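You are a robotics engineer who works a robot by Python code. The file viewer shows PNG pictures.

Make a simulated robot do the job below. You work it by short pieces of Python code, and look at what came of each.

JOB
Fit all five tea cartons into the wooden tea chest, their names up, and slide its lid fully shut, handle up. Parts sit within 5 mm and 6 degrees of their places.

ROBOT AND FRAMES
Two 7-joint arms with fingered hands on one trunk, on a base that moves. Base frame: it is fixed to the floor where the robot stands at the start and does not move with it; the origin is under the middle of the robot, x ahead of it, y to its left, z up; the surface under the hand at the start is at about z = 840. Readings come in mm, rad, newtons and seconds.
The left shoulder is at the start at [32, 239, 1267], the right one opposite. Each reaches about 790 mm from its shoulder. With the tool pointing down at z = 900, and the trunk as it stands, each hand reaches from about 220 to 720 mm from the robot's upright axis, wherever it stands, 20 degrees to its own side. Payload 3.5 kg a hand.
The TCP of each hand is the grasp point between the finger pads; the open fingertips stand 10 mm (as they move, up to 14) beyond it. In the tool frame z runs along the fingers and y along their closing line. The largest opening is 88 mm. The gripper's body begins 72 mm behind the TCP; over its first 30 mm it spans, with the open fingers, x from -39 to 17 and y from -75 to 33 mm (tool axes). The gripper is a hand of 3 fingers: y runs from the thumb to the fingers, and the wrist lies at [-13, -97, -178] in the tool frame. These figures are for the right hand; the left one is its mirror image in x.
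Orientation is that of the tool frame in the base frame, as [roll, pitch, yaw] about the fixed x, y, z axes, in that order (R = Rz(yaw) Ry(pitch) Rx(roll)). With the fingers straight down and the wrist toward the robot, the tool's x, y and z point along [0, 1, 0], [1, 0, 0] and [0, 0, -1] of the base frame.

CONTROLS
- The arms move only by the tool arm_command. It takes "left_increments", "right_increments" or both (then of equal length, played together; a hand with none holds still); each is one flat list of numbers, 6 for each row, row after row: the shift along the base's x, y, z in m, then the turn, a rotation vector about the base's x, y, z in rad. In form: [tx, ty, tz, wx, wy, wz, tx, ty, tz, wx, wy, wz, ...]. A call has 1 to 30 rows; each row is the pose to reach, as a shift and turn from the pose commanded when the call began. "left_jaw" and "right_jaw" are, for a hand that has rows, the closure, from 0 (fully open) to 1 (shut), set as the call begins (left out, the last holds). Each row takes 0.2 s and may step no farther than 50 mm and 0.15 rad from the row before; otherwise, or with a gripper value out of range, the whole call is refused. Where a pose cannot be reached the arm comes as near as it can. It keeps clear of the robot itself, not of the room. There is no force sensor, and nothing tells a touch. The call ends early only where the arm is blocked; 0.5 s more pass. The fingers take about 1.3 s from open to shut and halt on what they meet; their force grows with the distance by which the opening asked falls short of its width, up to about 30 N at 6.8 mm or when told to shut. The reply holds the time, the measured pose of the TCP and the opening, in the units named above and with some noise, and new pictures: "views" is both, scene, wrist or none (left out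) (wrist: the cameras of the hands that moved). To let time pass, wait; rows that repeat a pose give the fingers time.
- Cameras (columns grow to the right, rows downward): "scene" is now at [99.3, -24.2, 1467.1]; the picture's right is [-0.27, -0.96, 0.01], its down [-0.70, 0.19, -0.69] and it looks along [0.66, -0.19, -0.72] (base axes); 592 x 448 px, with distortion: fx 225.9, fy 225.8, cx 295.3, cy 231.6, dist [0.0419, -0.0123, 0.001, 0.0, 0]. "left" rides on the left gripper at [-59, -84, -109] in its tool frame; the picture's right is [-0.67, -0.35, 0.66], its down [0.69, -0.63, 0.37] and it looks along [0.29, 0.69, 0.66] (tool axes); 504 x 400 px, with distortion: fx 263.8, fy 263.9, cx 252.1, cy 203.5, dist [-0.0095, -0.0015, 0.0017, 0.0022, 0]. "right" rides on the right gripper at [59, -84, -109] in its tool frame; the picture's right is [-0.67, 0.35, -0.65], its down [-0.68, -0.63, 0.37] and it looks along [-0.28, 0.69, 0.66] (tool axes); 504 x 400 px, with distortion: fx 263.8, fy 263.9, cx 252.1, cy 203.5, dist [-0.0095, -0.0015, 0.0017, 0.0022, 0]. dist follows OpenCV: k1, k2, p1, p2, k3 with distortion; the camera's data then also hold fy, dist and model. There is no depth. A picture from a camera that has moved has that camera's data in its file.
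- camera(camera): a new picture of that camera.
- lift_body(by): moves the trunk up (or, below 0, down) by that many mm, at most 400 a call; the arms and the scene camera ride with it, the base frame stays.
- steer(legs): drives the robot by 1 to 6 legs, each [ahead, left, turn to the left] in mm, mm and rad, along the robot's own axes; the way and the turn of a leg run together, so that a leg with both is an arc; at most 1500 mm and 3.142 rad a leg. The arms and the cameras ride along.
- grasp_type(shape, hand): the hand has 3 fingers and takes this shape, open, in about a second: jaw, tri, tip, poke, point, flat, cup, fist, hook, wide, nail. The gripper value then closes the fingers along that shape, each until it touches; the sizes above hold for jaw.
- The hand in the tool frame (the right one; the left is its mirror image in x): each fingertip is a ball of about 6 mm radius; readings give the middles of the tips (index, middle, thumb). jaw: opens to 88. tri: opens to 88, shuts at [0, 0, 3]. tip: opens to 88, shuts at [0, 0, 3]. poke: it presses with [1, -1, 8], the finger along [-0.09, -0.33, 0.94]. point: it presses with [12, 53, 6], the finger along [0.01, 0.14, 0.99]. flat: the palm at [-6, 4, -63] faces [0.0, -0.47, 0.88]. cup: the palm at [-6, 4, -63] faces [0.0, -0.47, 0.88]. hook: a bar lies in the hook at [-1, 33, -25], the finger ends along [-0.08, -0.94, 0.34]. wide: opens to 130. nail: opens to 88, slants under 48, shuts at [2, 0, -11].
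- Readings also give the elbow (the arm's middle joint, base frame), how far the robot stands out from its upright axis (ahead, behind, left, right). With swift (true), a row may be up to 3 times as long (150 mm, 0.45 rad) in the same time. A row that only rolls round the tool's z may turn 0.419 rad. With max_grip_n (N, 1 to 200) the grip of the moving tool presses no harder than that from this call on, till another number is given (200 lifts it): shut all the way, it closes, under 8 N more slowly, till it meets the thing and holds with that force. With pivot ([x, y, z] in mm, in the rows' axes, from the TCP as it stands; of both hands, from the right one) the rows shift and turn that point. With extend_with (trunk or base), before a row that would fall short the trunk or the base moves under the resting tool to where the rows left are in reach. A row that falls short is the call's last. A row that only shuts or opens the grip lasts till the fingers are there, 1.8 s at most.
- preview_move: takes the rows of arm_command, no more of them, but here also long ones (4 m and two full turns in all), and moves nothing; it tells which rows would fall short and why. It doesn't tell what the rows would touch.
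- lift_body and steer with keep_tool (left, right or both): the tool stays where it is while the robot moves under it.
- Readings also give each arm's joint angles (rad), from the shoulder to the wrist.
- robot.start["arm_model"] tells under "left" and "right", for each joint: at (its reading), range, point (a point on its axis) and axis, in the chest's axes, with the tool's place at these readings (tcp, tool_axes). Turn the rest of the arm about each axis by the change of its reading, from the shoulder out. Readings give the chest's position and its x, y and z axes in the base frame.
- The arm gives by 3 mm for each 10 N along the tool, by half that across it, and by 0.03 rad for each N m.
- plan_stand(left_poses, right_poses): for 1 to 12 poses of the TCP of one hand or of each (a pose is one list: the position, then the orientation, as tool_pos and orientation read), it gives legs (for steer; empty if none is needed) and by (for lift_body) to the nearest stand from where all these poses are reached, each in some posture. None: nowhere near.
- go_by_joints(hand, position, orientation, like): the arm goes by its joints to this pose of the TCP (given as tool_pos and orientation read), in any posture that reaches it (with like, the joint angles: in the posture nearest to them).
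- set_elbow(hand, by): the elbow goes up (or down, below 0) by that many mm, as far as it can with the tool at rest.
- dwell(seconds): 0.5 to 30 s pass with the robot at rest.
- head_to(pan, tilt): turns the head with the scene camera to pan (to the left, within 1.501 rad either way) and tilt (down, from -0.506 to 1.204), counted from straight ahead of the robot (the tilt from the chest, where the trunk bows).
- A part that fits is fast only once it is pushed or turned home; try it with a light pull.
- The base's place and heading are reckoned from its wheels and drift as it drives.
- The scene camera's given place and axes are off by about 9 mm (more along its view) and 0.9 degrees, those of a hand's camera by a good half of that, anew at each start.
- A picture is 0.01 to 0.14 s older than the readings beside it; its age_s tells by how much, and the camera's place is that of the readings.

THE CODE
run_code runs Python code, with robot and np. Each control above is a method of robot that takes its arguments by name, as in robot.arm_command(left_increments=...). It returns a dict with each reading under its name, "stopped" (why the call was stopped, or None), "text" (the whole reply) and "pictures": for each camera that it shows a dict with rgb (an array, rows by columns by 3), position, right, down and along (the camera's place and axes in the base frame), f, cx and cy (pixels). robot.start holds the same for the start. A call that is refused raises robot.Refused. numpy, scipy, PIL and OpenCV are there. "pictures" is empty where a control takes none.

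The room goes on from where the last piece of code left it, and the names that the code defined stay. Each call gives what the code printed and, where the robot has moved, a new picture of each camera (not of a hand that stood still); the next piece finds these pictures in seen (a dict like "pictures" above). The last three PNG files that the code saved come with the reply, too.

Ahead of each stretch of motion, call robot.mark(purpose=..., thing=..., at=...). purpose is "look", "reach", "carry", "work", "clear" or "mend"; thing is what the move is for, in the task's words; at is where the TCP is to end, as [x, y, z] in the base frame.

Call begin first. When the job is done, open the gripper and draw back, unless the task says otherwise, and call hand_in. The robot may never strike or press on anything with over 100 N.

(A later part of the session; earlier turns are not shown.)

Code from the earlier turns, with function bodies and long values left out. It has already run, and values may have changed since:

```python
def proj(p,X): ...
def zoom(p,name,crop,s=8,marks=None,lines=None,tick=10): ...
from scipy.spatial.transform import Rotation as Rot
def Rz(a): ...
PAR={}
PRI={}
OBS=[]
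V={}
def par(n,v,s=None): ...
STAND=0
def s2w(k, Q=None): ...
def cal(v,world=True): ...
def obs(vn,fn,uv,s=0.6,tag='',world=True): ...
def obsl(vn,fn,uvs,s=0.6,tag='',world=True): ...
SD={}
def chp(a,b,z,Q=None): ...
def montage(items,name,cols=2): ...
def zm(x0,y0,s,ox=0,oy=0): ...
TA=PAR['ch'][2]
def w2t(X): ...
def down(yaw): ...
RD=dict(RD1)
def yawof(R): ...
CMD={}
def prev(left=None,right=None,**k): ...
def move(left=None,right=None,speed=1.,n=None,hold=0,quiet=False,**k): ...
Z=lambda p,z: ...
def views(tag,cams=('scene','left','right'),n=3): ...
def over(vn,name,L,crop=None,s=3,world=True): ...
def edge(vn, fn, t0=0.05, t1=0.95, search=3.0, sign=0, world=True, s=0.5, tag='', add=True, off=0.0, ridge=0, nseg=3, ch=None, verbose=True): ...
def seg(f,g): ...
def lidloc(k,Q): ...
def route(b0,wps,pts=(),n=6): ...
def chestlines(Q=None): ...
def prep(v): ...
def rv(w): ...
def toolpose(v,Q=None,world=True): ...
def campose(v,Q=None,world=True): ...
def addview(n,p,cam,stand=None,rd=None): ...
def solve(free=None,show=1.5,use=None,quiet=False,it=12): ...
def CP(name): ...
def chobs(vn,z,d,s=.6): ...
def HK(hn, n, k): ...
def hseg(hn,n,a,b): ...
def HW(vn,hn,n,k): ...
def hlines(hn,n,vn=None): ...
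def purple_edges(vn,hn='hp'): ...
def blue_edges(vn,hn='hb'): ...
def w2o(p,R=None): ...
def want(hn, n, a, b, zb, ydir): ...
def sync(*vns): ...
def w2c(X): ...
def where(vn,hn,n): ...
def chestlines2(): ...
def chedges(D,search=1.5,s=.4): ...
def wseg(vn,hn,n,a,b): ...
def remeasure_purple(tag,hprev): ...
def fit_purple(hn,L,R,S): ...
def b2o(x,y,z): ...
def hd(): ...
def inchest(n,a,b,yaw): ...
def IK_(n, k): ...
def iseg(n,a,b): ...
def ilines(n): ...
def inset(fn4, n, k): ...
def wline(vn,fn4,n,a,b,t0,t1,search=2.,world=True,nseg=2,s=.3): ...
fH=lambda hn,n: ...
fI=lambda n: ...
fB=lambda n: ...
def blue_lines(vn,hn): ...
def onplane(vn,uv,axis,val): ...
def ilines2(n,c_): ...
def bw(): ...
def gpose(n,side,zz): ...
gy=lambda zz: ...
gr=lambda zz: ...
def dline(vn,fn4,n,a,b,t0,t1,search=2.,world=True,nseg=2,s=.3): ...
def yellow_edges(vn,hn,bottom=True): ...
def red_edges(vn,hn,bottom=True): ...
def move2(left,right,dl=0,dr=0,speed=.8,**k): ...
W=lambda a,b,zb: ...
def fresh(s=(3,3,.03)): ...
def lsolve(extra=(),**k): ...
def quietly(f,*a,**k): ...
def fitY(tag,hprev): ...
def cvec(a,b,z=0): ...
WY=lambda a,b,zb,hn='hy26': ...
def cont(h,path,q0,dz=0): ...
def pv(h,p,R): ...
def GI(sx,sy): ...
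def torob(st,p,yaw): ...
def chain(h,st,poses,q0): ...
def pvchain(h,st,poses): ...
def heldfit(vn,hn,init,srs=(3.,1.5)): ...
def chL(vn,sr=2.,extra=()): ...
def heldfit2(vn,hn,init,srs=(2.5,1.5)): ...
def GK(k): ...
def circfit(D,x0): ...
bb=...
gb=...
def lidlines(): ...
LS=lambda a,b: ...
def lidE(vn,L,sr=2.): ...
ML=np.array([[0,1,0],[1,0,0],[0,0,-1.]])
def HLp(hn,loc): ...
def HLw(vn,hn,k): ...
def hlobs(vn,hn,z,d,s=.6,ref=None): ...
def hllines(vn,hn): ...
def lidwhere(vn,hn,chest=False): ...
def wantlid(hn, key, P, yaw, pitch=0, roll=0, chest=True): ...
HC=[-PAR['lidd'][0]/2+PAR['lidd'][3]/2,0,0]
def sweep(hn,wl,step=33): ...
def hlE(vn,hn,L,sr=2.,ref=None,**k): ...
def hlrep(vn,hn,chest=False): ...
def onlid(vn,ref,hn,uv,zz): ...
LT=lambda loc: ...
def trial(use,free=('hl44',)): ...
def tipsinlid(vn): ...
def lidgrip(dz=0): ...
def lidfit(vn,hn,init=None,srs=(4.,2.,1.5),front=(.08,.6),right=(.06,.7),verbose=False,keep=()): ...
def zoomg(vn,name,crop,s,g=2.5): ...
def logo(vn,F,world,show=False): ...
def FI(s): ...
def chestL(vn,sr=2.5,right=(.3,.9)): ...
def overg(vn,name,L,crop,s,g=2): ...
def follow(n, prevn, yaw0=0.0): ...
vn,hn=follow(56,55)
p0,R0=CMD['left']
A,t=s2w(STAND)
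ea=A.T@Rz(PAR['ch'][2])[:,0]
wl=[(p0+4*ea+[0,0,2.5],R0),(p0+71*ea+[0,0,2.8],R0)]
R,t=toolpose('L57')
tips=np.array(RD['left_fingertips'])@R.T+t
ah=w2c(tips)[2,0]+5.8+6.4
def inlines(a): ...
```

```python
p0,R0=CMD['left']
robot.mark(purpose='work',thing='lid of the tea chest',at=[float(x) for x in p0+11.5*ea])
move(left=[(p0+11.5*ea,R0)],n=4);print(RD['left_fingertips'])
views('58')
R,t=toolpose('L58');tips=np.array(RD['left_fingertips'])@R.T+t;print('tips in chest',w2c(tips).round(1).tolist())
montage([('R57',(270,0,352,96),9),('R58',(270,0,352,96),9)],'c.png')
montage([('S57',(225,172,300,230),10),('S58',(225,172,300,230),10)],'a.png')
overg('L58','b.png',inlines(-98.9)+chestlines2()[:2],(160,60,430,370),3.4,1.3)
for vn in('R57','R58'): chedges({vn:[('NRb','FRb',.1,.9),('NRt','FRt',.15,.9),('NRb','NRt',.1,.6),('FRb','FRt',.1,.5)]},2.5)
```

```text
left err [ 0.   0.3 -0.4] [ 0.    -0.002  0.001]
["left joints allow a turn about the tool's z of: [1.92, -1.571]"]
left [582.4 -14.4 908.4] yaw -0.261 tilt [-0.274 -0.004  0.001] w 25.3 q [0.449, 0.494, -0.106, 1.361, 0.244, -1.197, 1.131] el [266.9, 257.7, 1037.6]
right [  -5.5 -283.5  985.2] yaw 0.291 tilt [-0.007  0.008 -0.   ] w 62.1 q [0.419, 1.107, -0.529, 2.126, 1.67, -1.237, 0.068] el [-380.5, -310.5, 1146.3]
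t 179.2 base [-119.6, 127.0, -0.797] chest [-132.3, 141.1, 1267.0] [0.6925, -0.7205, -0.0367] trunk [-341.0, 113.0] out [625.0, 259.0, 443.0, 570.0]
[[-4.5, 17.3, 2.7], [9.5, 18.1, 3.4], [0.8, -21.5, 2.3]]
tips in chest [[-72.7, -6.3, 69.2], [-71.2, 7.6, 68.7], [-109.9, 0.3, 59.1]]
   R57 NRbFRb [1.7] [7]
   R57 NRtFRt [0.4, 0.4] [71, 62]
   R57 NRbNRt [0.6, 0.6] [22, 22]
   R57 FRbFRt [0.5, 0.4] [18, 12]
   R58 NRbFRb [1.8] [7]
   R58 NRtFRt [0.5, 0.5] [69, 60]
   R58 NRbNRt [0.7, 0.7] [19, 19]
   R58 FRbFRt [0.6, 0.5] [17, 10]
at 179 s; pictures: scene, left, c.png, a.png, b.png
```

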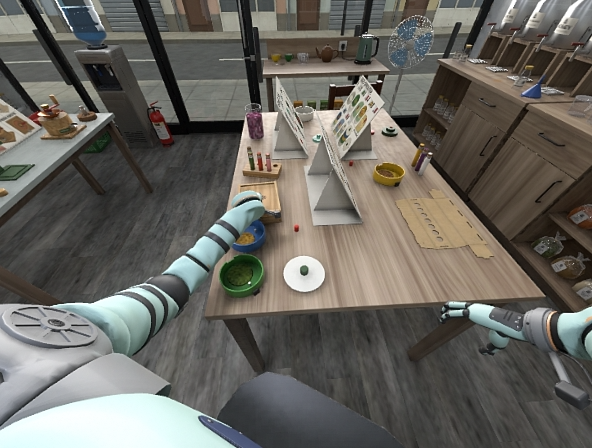

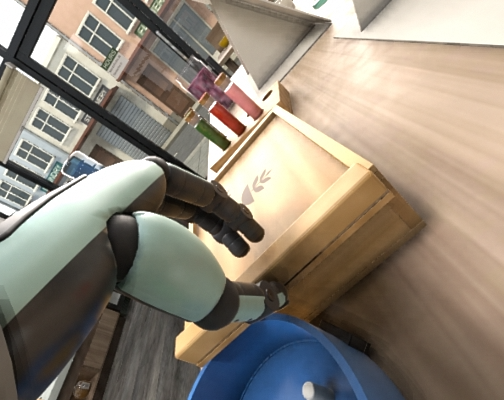

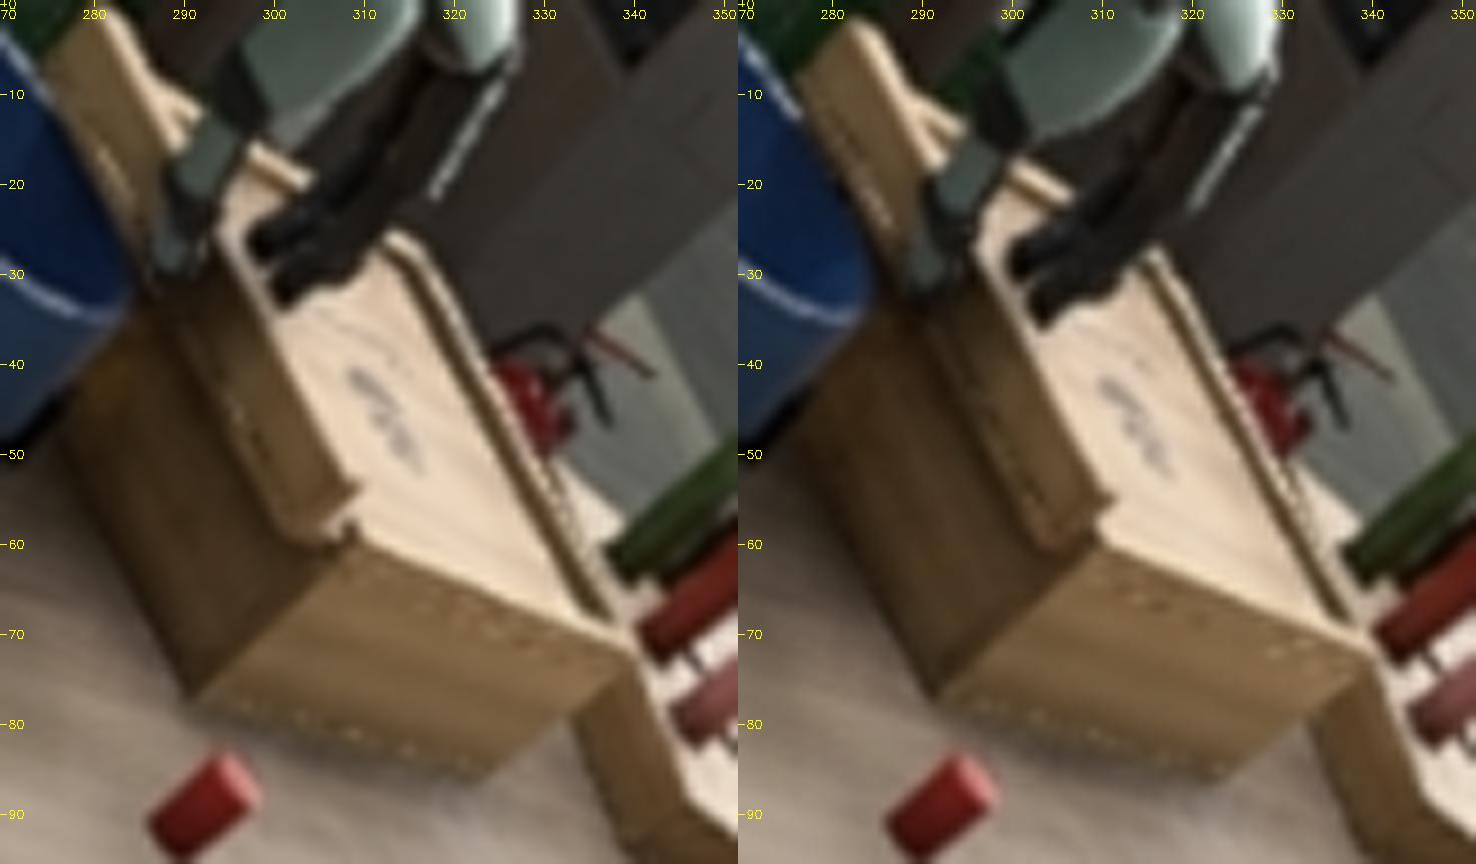

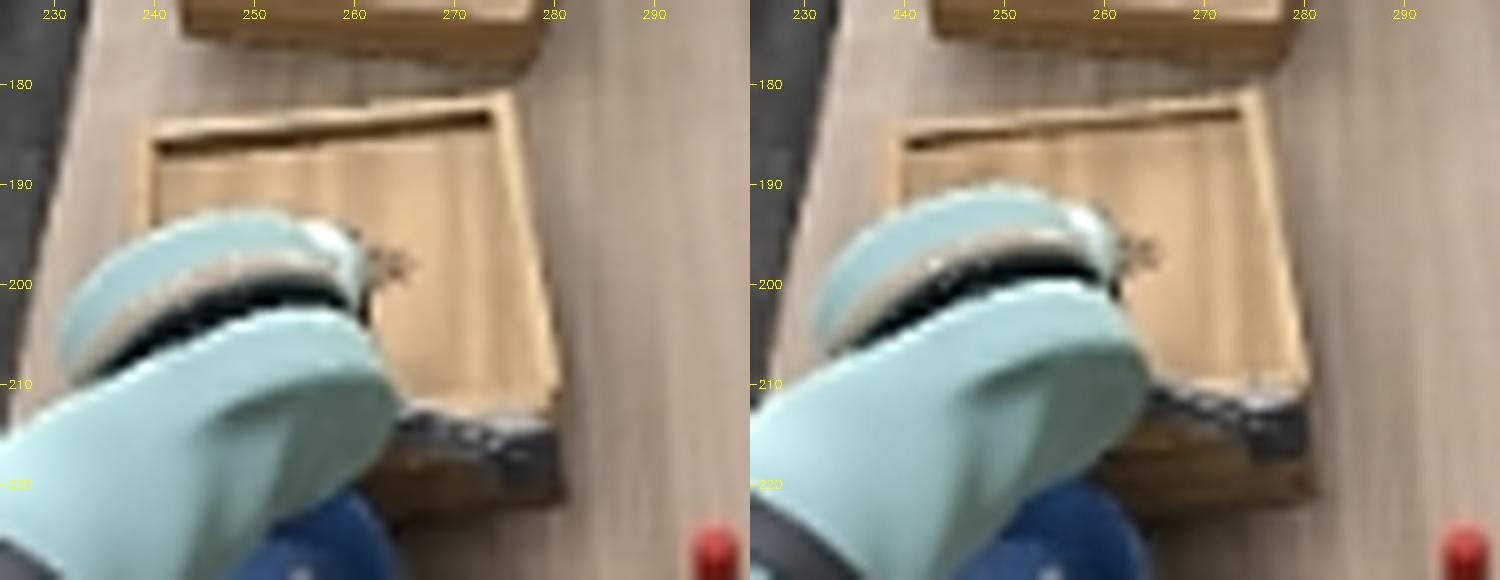

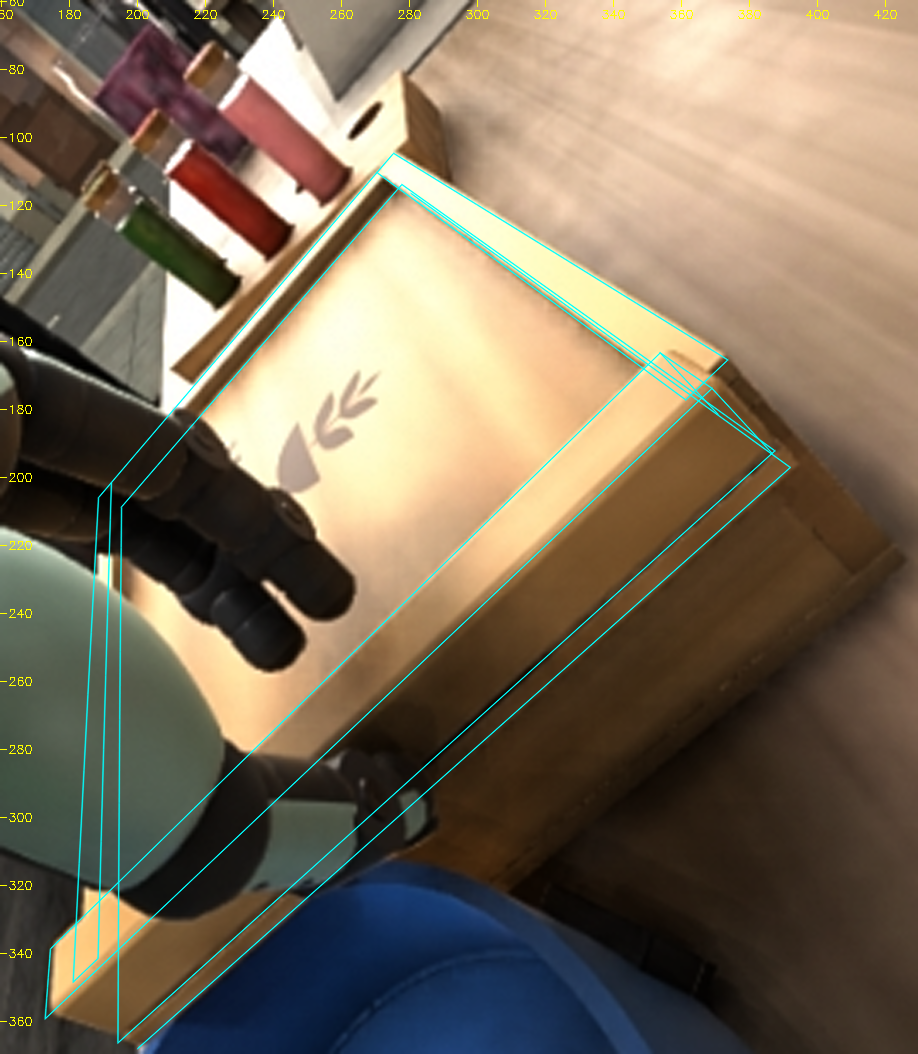

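```python
zoom(V['L58'],'a.png',(335,145,435,245),10)
res={}
for n in(57,58):
    vn='L%d'%n;OBS.clear();sv={k:v.copy() for k,v in PAR.items()};svp=dict(PRI)
    par('ch',PAR['ch'],[3,3,.01]);par('la',[-107.5 if n==57 else -98.9,0,0],[5,1.5,.01])
    def IN(loc):
        def f(Q):
            X=lidloc(loc,Q) if isinstance(loc,str) else np.array(loc,float)
            P=Rz(Q['la'][2])@(X-HC)+[Q['la'][0],Q['la'][1],Q['chd'][5]];return chp(*P,Q)
        return f
    for sr in(3.,1.5):
        OBS.clear();vb=sr<2
        for a,b,t0,t1 in[('NRb','NLb',.04,.4),('NRb','NLb',.86,.97),('hNLt','hNLb',.15,.85),('hNRt','hNLt',.04,.4)]: edge(vn,seg(IN(a),IN(b)),t0,t1,sr,tag=a+b,s=.4,nseg=2,verbose=vb)
        logo(vn,IN,True)
        for a,b,t0,t1 in[('NRt','FRt',.05,.9),('NRb','NRt',.08,.6),('NRb','NLb',.03,.4)]: edge(vn,CP((a,b)),t0,t1,sr,tag=a+b,s=.4,nseg=2,verbose=vb)
        edge(vn,seg(FI(1),FI(-1)),.35,.92,min(sr,2),tag='farin',s=.5,nseg=2,verbose=vb)
        solve(free=['ch','la','v_'+vn],quiet=True)
    print(n,'lid in chest',PAR['la'].round(2).tolist(),SD['la'].round(2).tolist(),'front at %.1f'%(PAR['la'][0]+PAR['lidd'][0]-PAR['lidd'][3]/2),'chest shift',(Rz(-PAR['ch'][2])@np.r_[PAR['ch'][:2]-sv['ch'][:2],0]).round(1))
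    if n==58: over(vn,'b.png',[np.array([IN(k)(PAR) for k in l]) for l in(('FLt','FRt','NRt','NLt','FLt'),('NRb','NLb'),('hFLt','hFRt','hNRt','hNLt'))]+chestlines2()[:2]+[CP(('NRt','NRb','NLb'))(PAR)],(195,90,435,290),4.5)
    PAR.update(sv);PRI.update(svp)
```

```text
L57 logo [14.05, -1.15] 4738 [14.1, -18.37] 4241
cost 5.3 prior 1.7 n 18 it 3
   L57 NRbNLb [-0.2, -0.2] [18, 10]
   L57 NRbNLb [-0.1, 0.0] [39, 37]
   L57 hNLthNLb [0.0, -0.1] [33, 22]
   L57 hNRthNLt [1.1, 1.2] [21, 18]
   L57 logo [12.87, -0.29] 4650 [13.06, -17.41] 4187
   L57 NRtFRt [0.1, 0.0] [40, 83]
   L57 NRbNRt [0.0, -0.1] [9, 14]
   L57 NRbNLb [0.1, 0.0] [14, 10]
   L57 farin [0.5, 0.4] [99, 98]
cost 11.0 prior 2.1 n 20 it 3
57 lid in chest [-107.37, -0.22, -0.0] [0.28, 0.37, 0.0] front at 75.8 chest shift [-0.6 -1.   0. ]
   L58 logo [7.57, 1.0] 7307 [12.94, -18.78] 4233
Traceback (most recent call last):
  File "code130", line 14, in <module>
    logo(vn,IN,True)
    ~~~~^^^^^^^^^^^^
  File "code119", line 9, in logo
    print('  ',vn,'logo',c1.round(2).tolist(),bowl[0],c2.round(2).tolist(),w.sum());assert 3000<bowl[0]<5600
                                                                                           ^^^^^^^^^^^^^^^^^
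AssertionError
at 179 s; pictures: a.png
```

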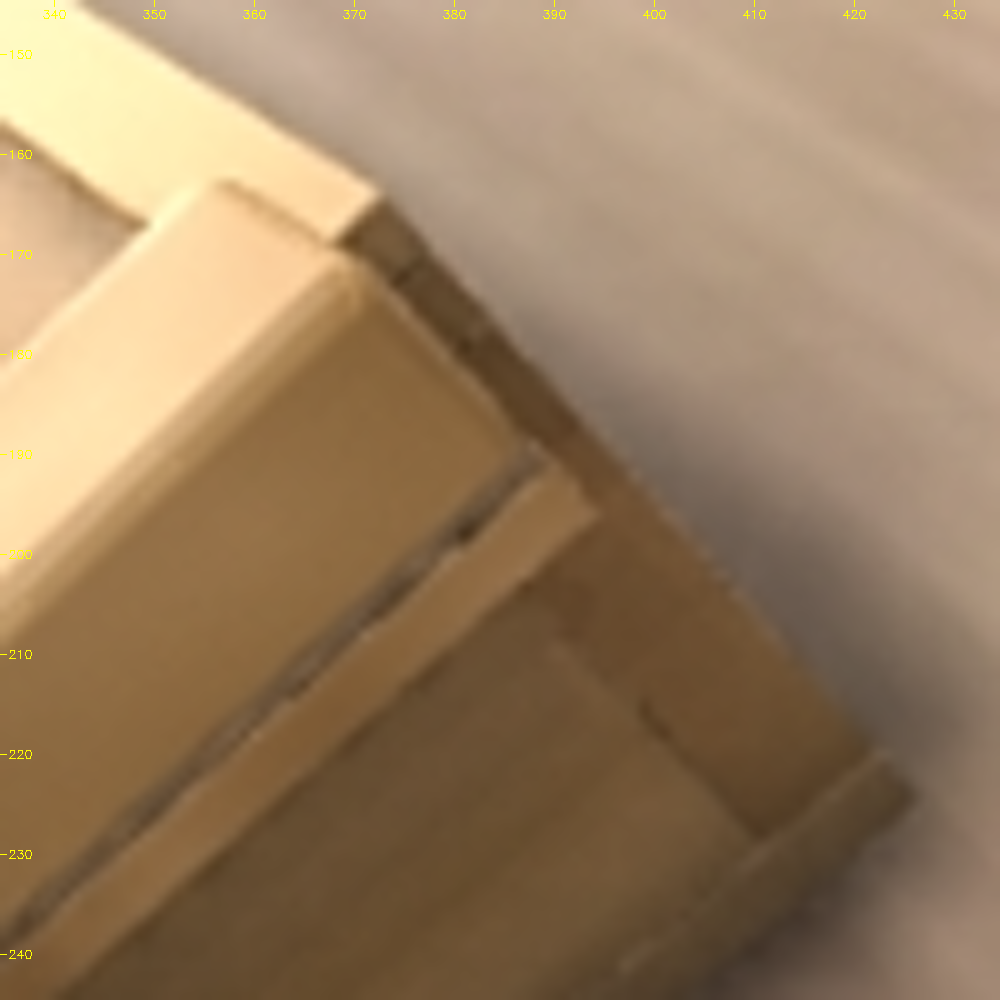

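```python
PAR.update(sv);PRI.update(svp)
def lidgap(vn,a0,pic=None):
    sv={k:v.copy() for k,v in PAR.items()};svp=dict(PRI)
    par('ch',PAR['ch'],[3,3,.01]);par('la',[a0,0,0],[5,1.5,.01])
    for sr in(3.,1.5):
        OBS.clear();vb=False
        for a,b,t0,t1 in[('NRb','NLb',.04,.4),('NRb','NLb',.86,.97),('hNLt','hNLb',.15,.85),('hNRt','hNRb',.2,.8)]: edge(vn,seg(IN(a),IN(b)),t0,t1,sr,tag=a+b,s=.4,nseg=2,verbose=vb)
        for a,b,t0,t1 in[('NRt','FRt',.05,.9),('NRb','NRt',.08,.6),('NRb','NLb',.03,.4)]: edge(vn,CP((a,b)),t0,t1,sr,tag=a+b,s=.4,nseg=2,verbose=vb)
        edge(vn,seg(FI(1),FI(-1)),.35,.92,min(sr,2),tag='farin',s=.5,nseg=2,verbose=vb)
        solve(free=['ch','la','v_'+vn],quiet=True)
    print(vn,'lid in chest',PAR['la'].round(2).tolist(),SD['la'].round(2).tolist(),'front at %.1f'%(PAR['la'][0]+PAR['lidd'][0]-PAR['lidd'][3]/2),'chest shift',(Rz(-PAR['ch'][2])@np.r_[PAR['ch'][:2]-sv['ch'][:2],0]).round(1))
    if pic: over(vn,pic,[np.array([IN(k)(PAR) for k in l]) for l in(('FLt','FRt','NRt','NLt','FLt'),('NRb','NLb'),('hFLt','hFRt','hNRt','hNLt'))]+chestlines2()[:2]+[CP(('NRt','NRb','NLb'))(PAR)],(195,90,435,290),4.5)
    PAR.update(sv);PRI.update(svp)
lidgap('L57',-107.5);lidgap('L58',-98.9,'b.png')
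montage([('L57',(240,95,310,160),9),('L58',(240,95,310,160),9)],'a.png')
```

```text
cost 1.1 prior 1.4 n 15 it 2
cost 1.1 prior 1.6 n 16 it 1
L57 lid in chest [-107.8, -0.3, -0.0] [0.3, 0.23, 0.0] front at 75.3 chest shift [-0.3 -1.   0. ]
cost 21.7 prior 2.3 n 15 it 2
cost 1.4 prior 1.6 n 12 it 1
L58 lid in chest [-100.51, -0.94, 0.0] [1.27, 0.86, 0.0] front at 82.6 chest shift [ 1.6 -0.6  0. ]
at 179 s; pictures: b.png, a.png
```

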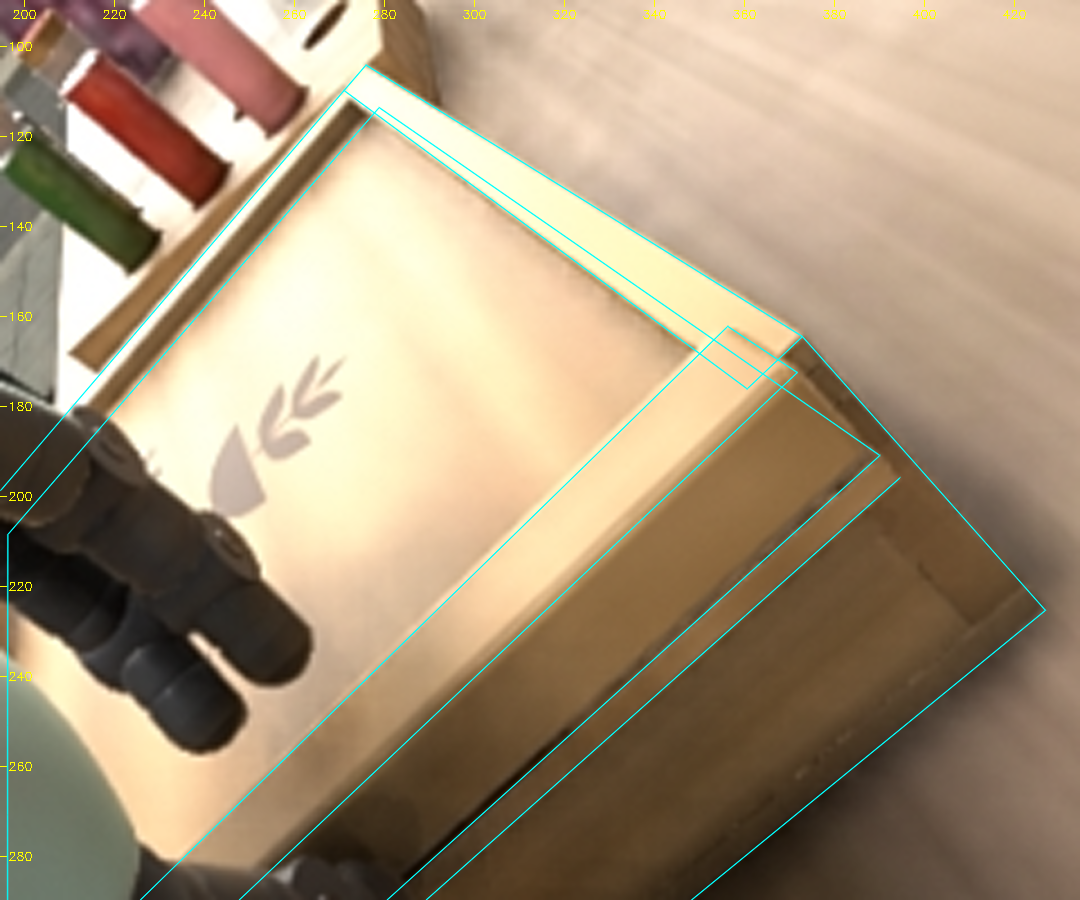

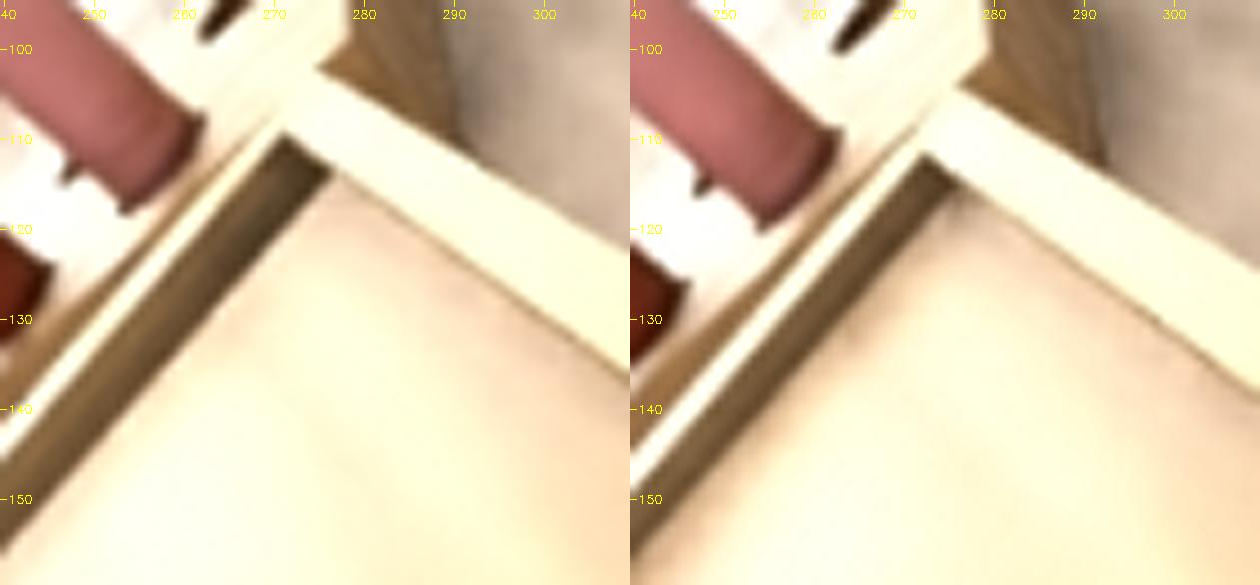

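```python
sv={k:v.copy() for k,v in PAR.items()};svp=dict(PRI);vn='L58';z=zm(335,145,10)
par('ch',PAR['ch'],[3,3,.01]);par('la',[-99.5,0,0],[5,1.5,.01]);OBS.clear()
def man():
    obs(vn,IN('NRb'),z(600,514),.4,'lNRb');obs(vn,CP('NRt'),z(386,195),.4,'NRt');obs(vn,CP('NRb'),z(918,796),.4,'NRb')
    obsl(vn,seg(IN('NRb'),IN('NLb')),[z(500,598),z(60,992)],.4,'rear');obs(vn,FI(-1),zm(240,95,9,630)(923,153),.6,'FI')
man();solve(free=['ch','la','v_'+vn],quiet=True)
for sr in(3.,1.5):
    OBS.clear();man();vb=sr<2
    for a,b,t0,t1 in[('NRb','NLb',.04,.4),('NRb','NLb',.86,.97),('hNLt','hNLb',.15,.85),('hNRt','hNRb',.2,.8)]: edge(vn,seg(IN(a),IN(b)),t0,t1,sr,tag=a+b,s=.4,nseg=2,verbose=vb)
    for a,b,t0,t1 in[('NRt','FRt',.05,.9),('NRb','NRt',.08,.6),('NRb','NLb',.03,.4)]: edge(vn,CP((a,b)),t0,t1,sr,tag=a+b,s=.4,nseg=2,verbose=vb)
    edge(vn,seg(FI(1),FI(-1)),.35,.92,min(sr,2),tag='farin',s=.5,nseg=2,verbose=vb)
    solve(free=['ch','la','v_'+vn],show=.7)
print(PAR['la'].round(2).tolist(),SD['la'].round(2).tolist(),'front at %.1f of 84.5'%(PAR['la'][0]+PAR['lidd'][0]-PAR['lidd'][3]/2),'handle face %.1f of -92.5'%(PAR['la'][0]+PAR['lidd'][3]/2),'chest shift',(Rz(-PAR['ch'][2])@np.r_[PAR['ch'][:2]-sv['ch'][:2],0]).round(1))
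CH58=PAR['ch'].copy();PAR.update(sv);PRI.update(svp)
```

```text
cost 2.1 prior 1.7 n 10 it 2
cost 10.0 prior 1.8 n 25 it 2
   L58 NRbNLb [0.1, 0.0] [18, 9]
   L58 NRbNLb [0.2, -0.1] [43, 31]
   L58 hNLthNLb [0.0, 0.1] [32, 20]
   L58 hNRthNRb [-0.3, -0.3] [27, 23]
   L58 NRtFRt [0.2, 0.3] [40, 77]
   L58 NRbNRt [-0.2, -0.3] [4, 9]
   L58 NRbNLb [0.5, -0.1] [3, 9]
   L58 farin [0.2, 0.1] [101, 103]
cost 10.3 prior 1.9 n 26 it 1
[-100.74, -0.93, 0.0] [0.23, 0.16, 0.0] front at 82.4 of 84.5 handle face -94.3 of -92.5 chest shift [ 1.9 -0.5  0. ]
at 179 s; pictures: none, as the robot has not moved
```

```python
p0,R0=CMD['left']
robot.mark(purpose='work',thing='lid of the tea chest',at=[float(x) for x in p0+3.5*ea])
move(left=[(p0+3.5*ea,R0)],n=2);print(RD['left_fingertips'])
views('59')
def fitshut(vn,a0,ch0):
    sv={k:v.copy() for k,v in PAR.items()};svp=dict(PRI)
    par('ch',ch0,[4,4,.01]);par('la',[a0,-.9,0],[5,1.5,.01])
    for sr in(3.,2.,1.5):
        OBS.clear();vb=sr<2
        for a,b,t0,t1 in[('NRb','NLb',.04,.4),('NRb','NLb',.86,.97),('hNLt','hNLb',.15,.85),('hNRt','hNRb',.2,.8)]: edge(vn,seg(IN(a),IN(b)),t0,t1,sr,tag=a+b,s=.4,nseg=2,verbose=vb)
        for a,b,t0,t1 in[('NRt','FRt',.05,.9),('NRb','NRt',.08,.9),('NRb','NLb',.03,.4)]: edge(vn,CP((a,b)),t0,t1,sr,tag=a+b,s=.4,nseg=2,verbose=vb)
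        edge(vn,seg(FI(1),FI(-1)),.35,.92,min(sr,2),tag='farin',s=.5,nseg=2,verbose=vb)
        solve(free=['ch','la','v_'+vn],quiet=True)
    print(PAR['la'].round(2).tolist(),SD['la'].round(2).tolist(),'chest shift',(Rz(-PAR['ch'][2])@np.r_[PAR['ch'][:2]-sv['ch'][:2],0]).round(1))
    PAR.update(sv);PRI.update(svp)
fitshut('L59',-100.5,CH58+np.r_[Rz(CH58[2])[:2,0]*2.5,0])
montage([('L58',(335,145,435,245),7),('L59',(335,145,435,245),7)],'a.png')
montage([('R58',(270,0,352,96),9),('R59',(270,0,352,96),9)],'c.png')
```

```text
left err [-0.1 -0.2  0.2] [-0.001 -0.002  0.   ]
["left joints allow a turn about the tool's z of: [1.92, -1.571]"]
left [585.7 -15.7 909. ] yaw -0.261 tilt [-0.274 -0.005  0.001] w 26.0 q [0.456, 0.496, -0.106, 1.344, 0.243, -1.185, 1.127] el [268.8, 256.3, 1037.5]
right [  -5.3 -283.5  985.2] yaw 0.291 tilt [-0.007  0.008 -0.   ] w 62.1 q [0.419, 1.107, -0.529, 2.128, 1.67, -1.237, 0.068] el [-380.5, -310.5, 1146.3]
t 179.9 base [-119.5, 126.9, -0.797] chest [-132.0, 141.0, 1267.0] [0.6925, -0.7205, -0.0369] trunk [-341.0, 113.0] out [628.0, 259.0, 444.0, 570.0]
[[-4.5, 17.3, 2.7], [9.5, 18.1, 3.4], [0.6, -21.0, 2.6]]
cost 3.7 prior 2.6 n 11 it 2
cost 12.5 prior 3.7 n 14 it 2
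   L59 NRbNLb [0.1, 0.0] [17, 7]
   L59 NRbNLb [0.3, -1.4] [45, 53]
   L59 hNLthNLb [0.0, -0.2] [31, 24]
   L59 hNRthNRb [-0.1, 0.0] [32, 26]
   L59 NRtFRt [0.8, -0.1] [32, 75]
   L59 NRbNRt [-0.3, -0.2] [7, 21]
   L59 NRbNLb [-0.2] [4]
   L59 farin [-0.3, -0.5] [100, 100]
cost 12.0 prior 3.9 n 15 it 1
[-97.3, -1.96, 0.01] [0.34, 0.2, 0.0] chest shift [ 3.1 -0.9  0. ]
at 180 s; pictures: scene, left, a.png, c.png
```

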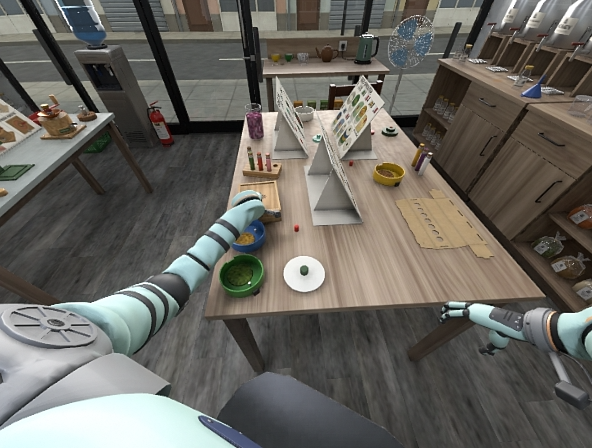

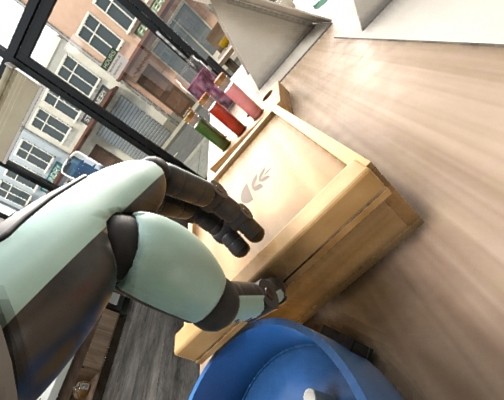

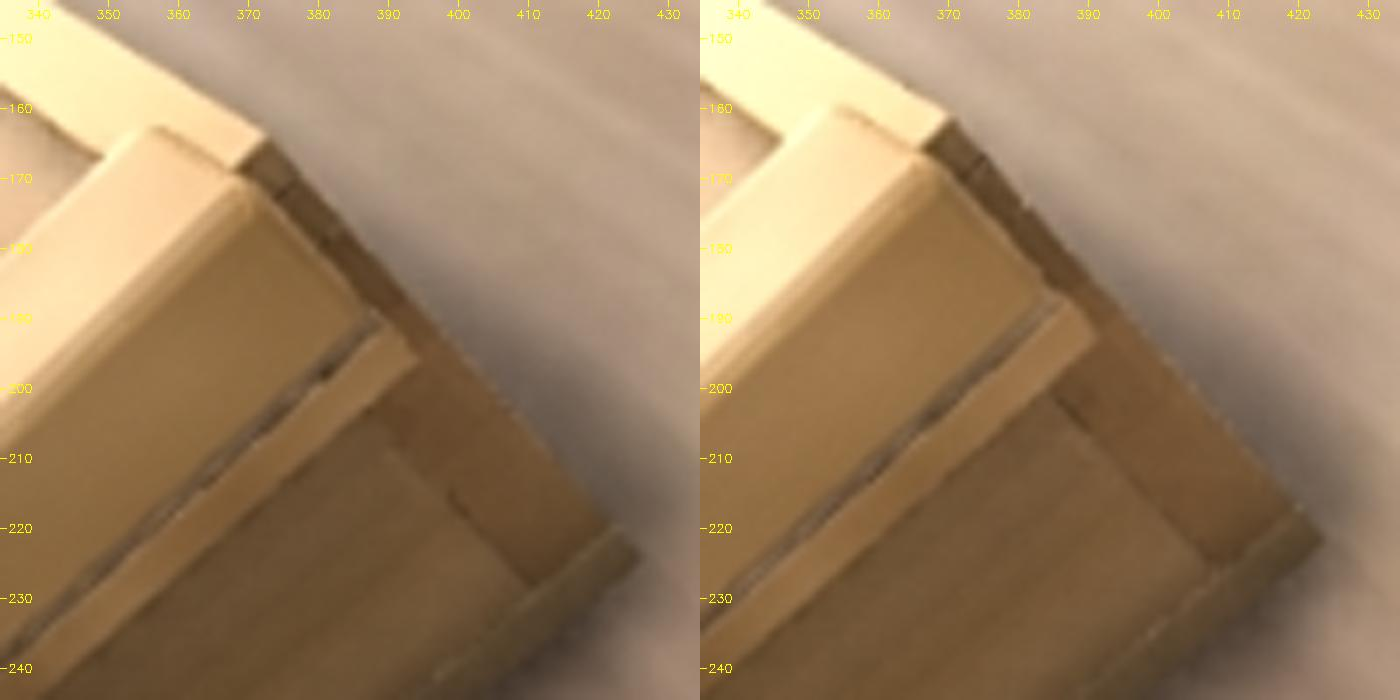

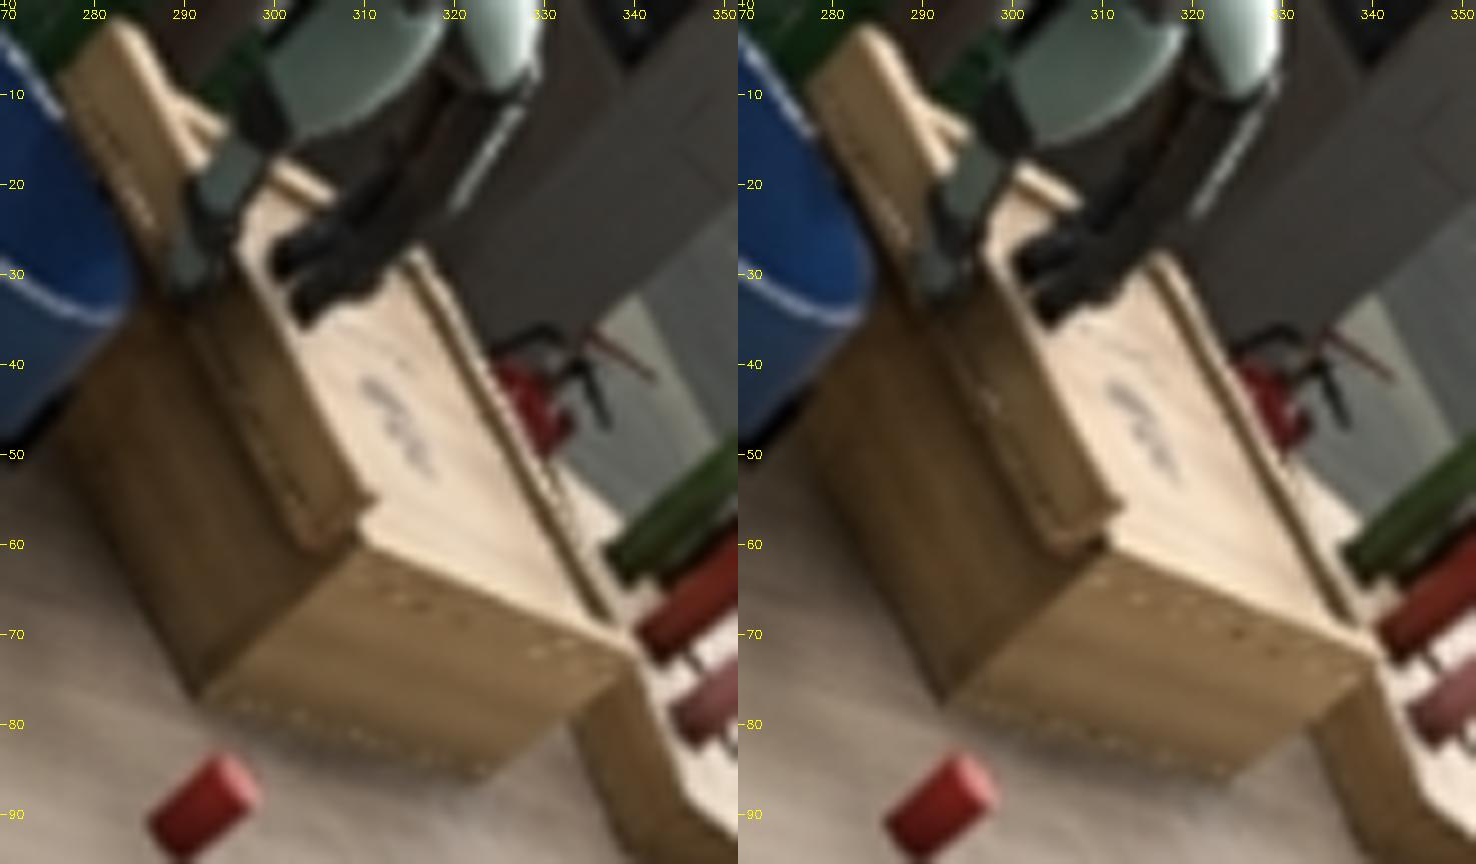

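```python
p0,R0=CMD['left']
wl=[(p0-4*ea+[0,0,28],R0),(p0-130*ea+[0,0,115],down(yawof(R0))@rv(np.array([-.12,0,0])))]
prev(left=wl,speed=.75)
robot.mark(purpose='clear',thing='lid of the tea chest',at=[float(x) for x in wl[-1][0]])
move(left=wl,speed=.75,left_jaw=0.)
views('60')
zoom(V['S60'],'a.png',(0,0,592,448),2,tick=40)
zoom(V['L60'],'b.png',(200,110,400,290),5)
zoom(V['R60'],'c.png',(225,0,360,110),8)
```

```text
8 rows; every row is in reach
left fingertips at the last pose, as now bent (base frame): [[476.0, 5.0, 1023.0], [481.0, 18.0, 1023.0], [443.0, 19.0, 1020.0]]
left err [0.6 0.2 0.1] [ 0.001 -0.002  0.006]
["left joints allow a turn about the tool's z of: [5.411, -2.269]"]
left [ 459.7   13.7 1023.9] yaw -0.256 tilt [-0.122  0.001 -0.   ] w 82.5 q [0.38, 0.288, 0.101, 2.032, 0.614, -2.136, 1.232] el [221.1, 236.3, 1007.3]
right [  -5.1 -283.6  985.1] yaw 0.291 tilt [-0.007  0.008 -0.   ] w 62.1 q [0.421, 1.107, -0.529, 2.128, 1.67, -1.237, 0.068] el [-380.5, -310.5, 1146.3]
t 182.0 base [-119.5, 126.9, -0.797] chest [-131.8, 140.9, 1266.8] [0.6925, -0.7205, -0.0371] trunk [-341.0, 113.0] out [538.0, 259.0, 385.0, 570.0]
at 182 s; pictures: scene, left, a.png, b.png, c.png
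```

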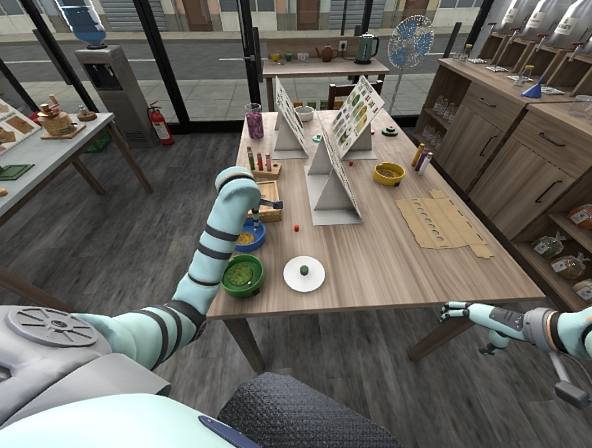

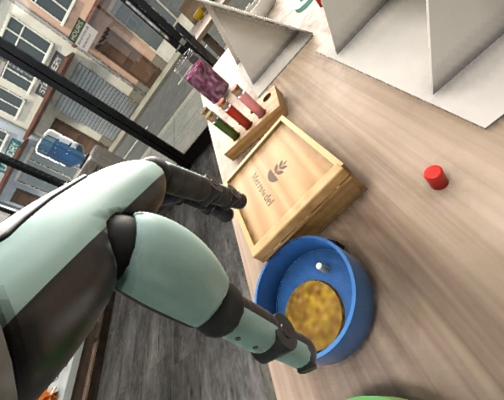

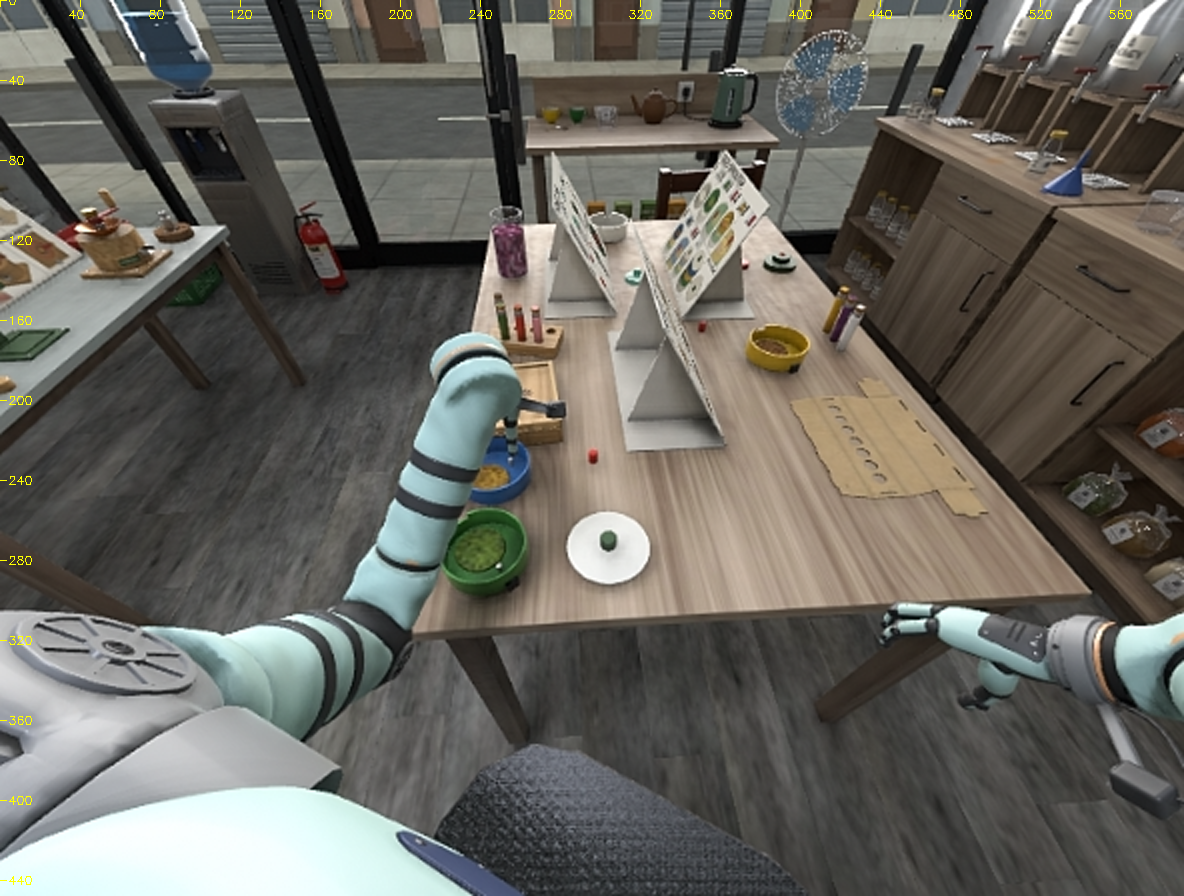

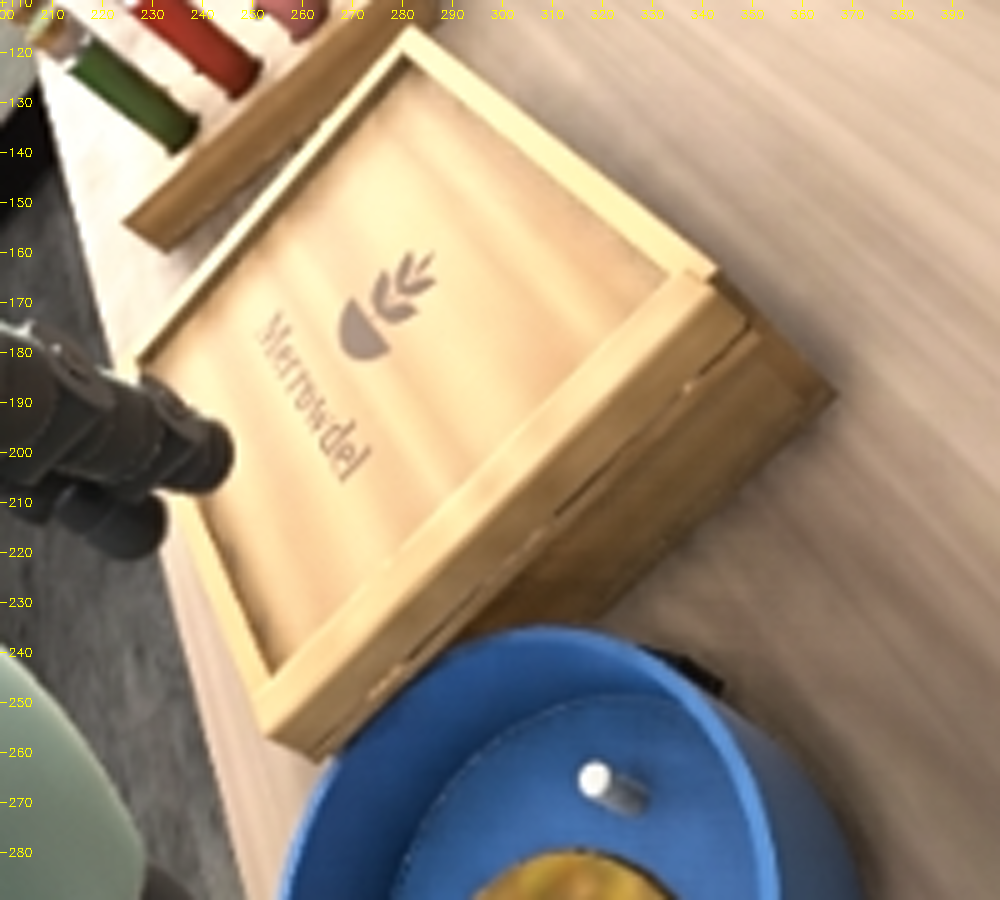

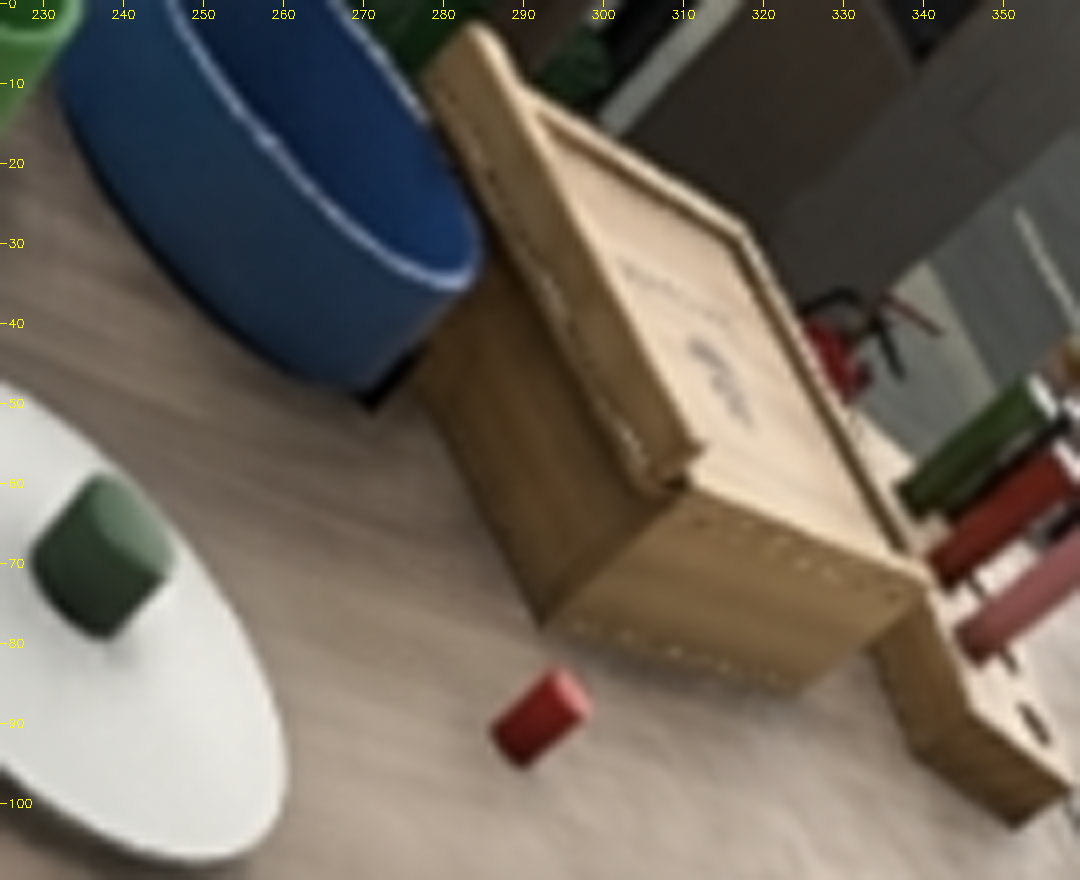

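```python
sv={k:v.copy() for k,v in PAR.items()};svp=dict(PRI);vn='L60'
par('ch',CH58+np.r_[Rz(CH58[2])[:2,0]*2.5,0],[4,4,.02]);par('la',[-99.5,-.5,0],[5,1.5,.01]);z=zm(200,110,5)
for sr in(2.5,1.5):
    OBS.clear();vb=False
    chobs(vn,z,dict(NRt=(720,270),NRb=(838,393),FRt=(409,25)),.5);obs(vn,FI(1),z(135,360),.6,'FI');obs(vn,FI(-1),z(405,54),.6,'FI')
    solve(free=['ch','v_'+vn],quiet=True) if sr>2 else None
    logo(vn,IN,True);obs(vn,IN('NLb'),z(320,766),.6,'NLb');obs(vn,IN('hNLt'),z(268,738),.6,'hNLt')
    for a,b,t0,t1 in[('NRt','FRt',.05,.9),('NRb','NRt',.08,.9),('NRb','NLb',.03,.4),('NLt','FLt',.1,.45)]: edge(vn,CP((a,b)),t0,t1,sr,tag=a+b,s=.4,nseg=2,verbose=vb)
    solve(free=['ch','la','v_'+vn],show=1.)
print(PAR['la'].round(2).tolist(),SD['la'].round(2).tolist(),'front at %.1f of 84.5'%(PAR['la'][0]+PAR['lidd'][0]-PAR['lidd'][3]/2))
CH60=PAR['ch'].copy();print('chest now',w2t(Z(CH60,0)),np.degrees(CH60[2]-TA))
ring=lambda x:np.array([[x[0]+x[3]*np.cos(a),x[1]+x[3]*np.sin(a),x[2]] for a in np.linspace(0,2*np.pi,40)])
L=[ring(bb),ring(gb)]+chestlines2()[:1]
print([ (k,V[k]['stand']) for k in('S0','S1','S2','S3')])
for vn,nm in(('S0','a.png'),('S3','b.png')):
    uv=proj(cal(vn),np.concatenate(L));x0,y0=np.maximum(uv.min(0).astype(int)-25,0);x1,y1=np.minimum(uv.max(0).astype(int)+25,[592,448]);over(vn,nm,L,(x0,y0,x1,y1),5)
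PAR.update(sv);PRI.update(svp)
```

```text
cost 3.8 prior 0.8 n 10 it 2
   L60 logo [12.99, -0.32] 4752 [13.07, -17.34] 4554
cost 8.6 prior 1.3 n 26 it 1
   L60 logo [12.68, -0.55] 4721 [12.81, -17.52] 4535
cost 8.8 prior 1.4 n 26 it 0
[-99.39, -0.34, 0.0] [0.57, 0.53, 0.01] front at 83.7 of 84.5
chest now [442.6 135.8   0. ] 5.429926781716045
[('S0', 0), ('S1', 0), ('S2', 0), ('S3', 0)]
at 182 s; pictures: a.png, b.png
```

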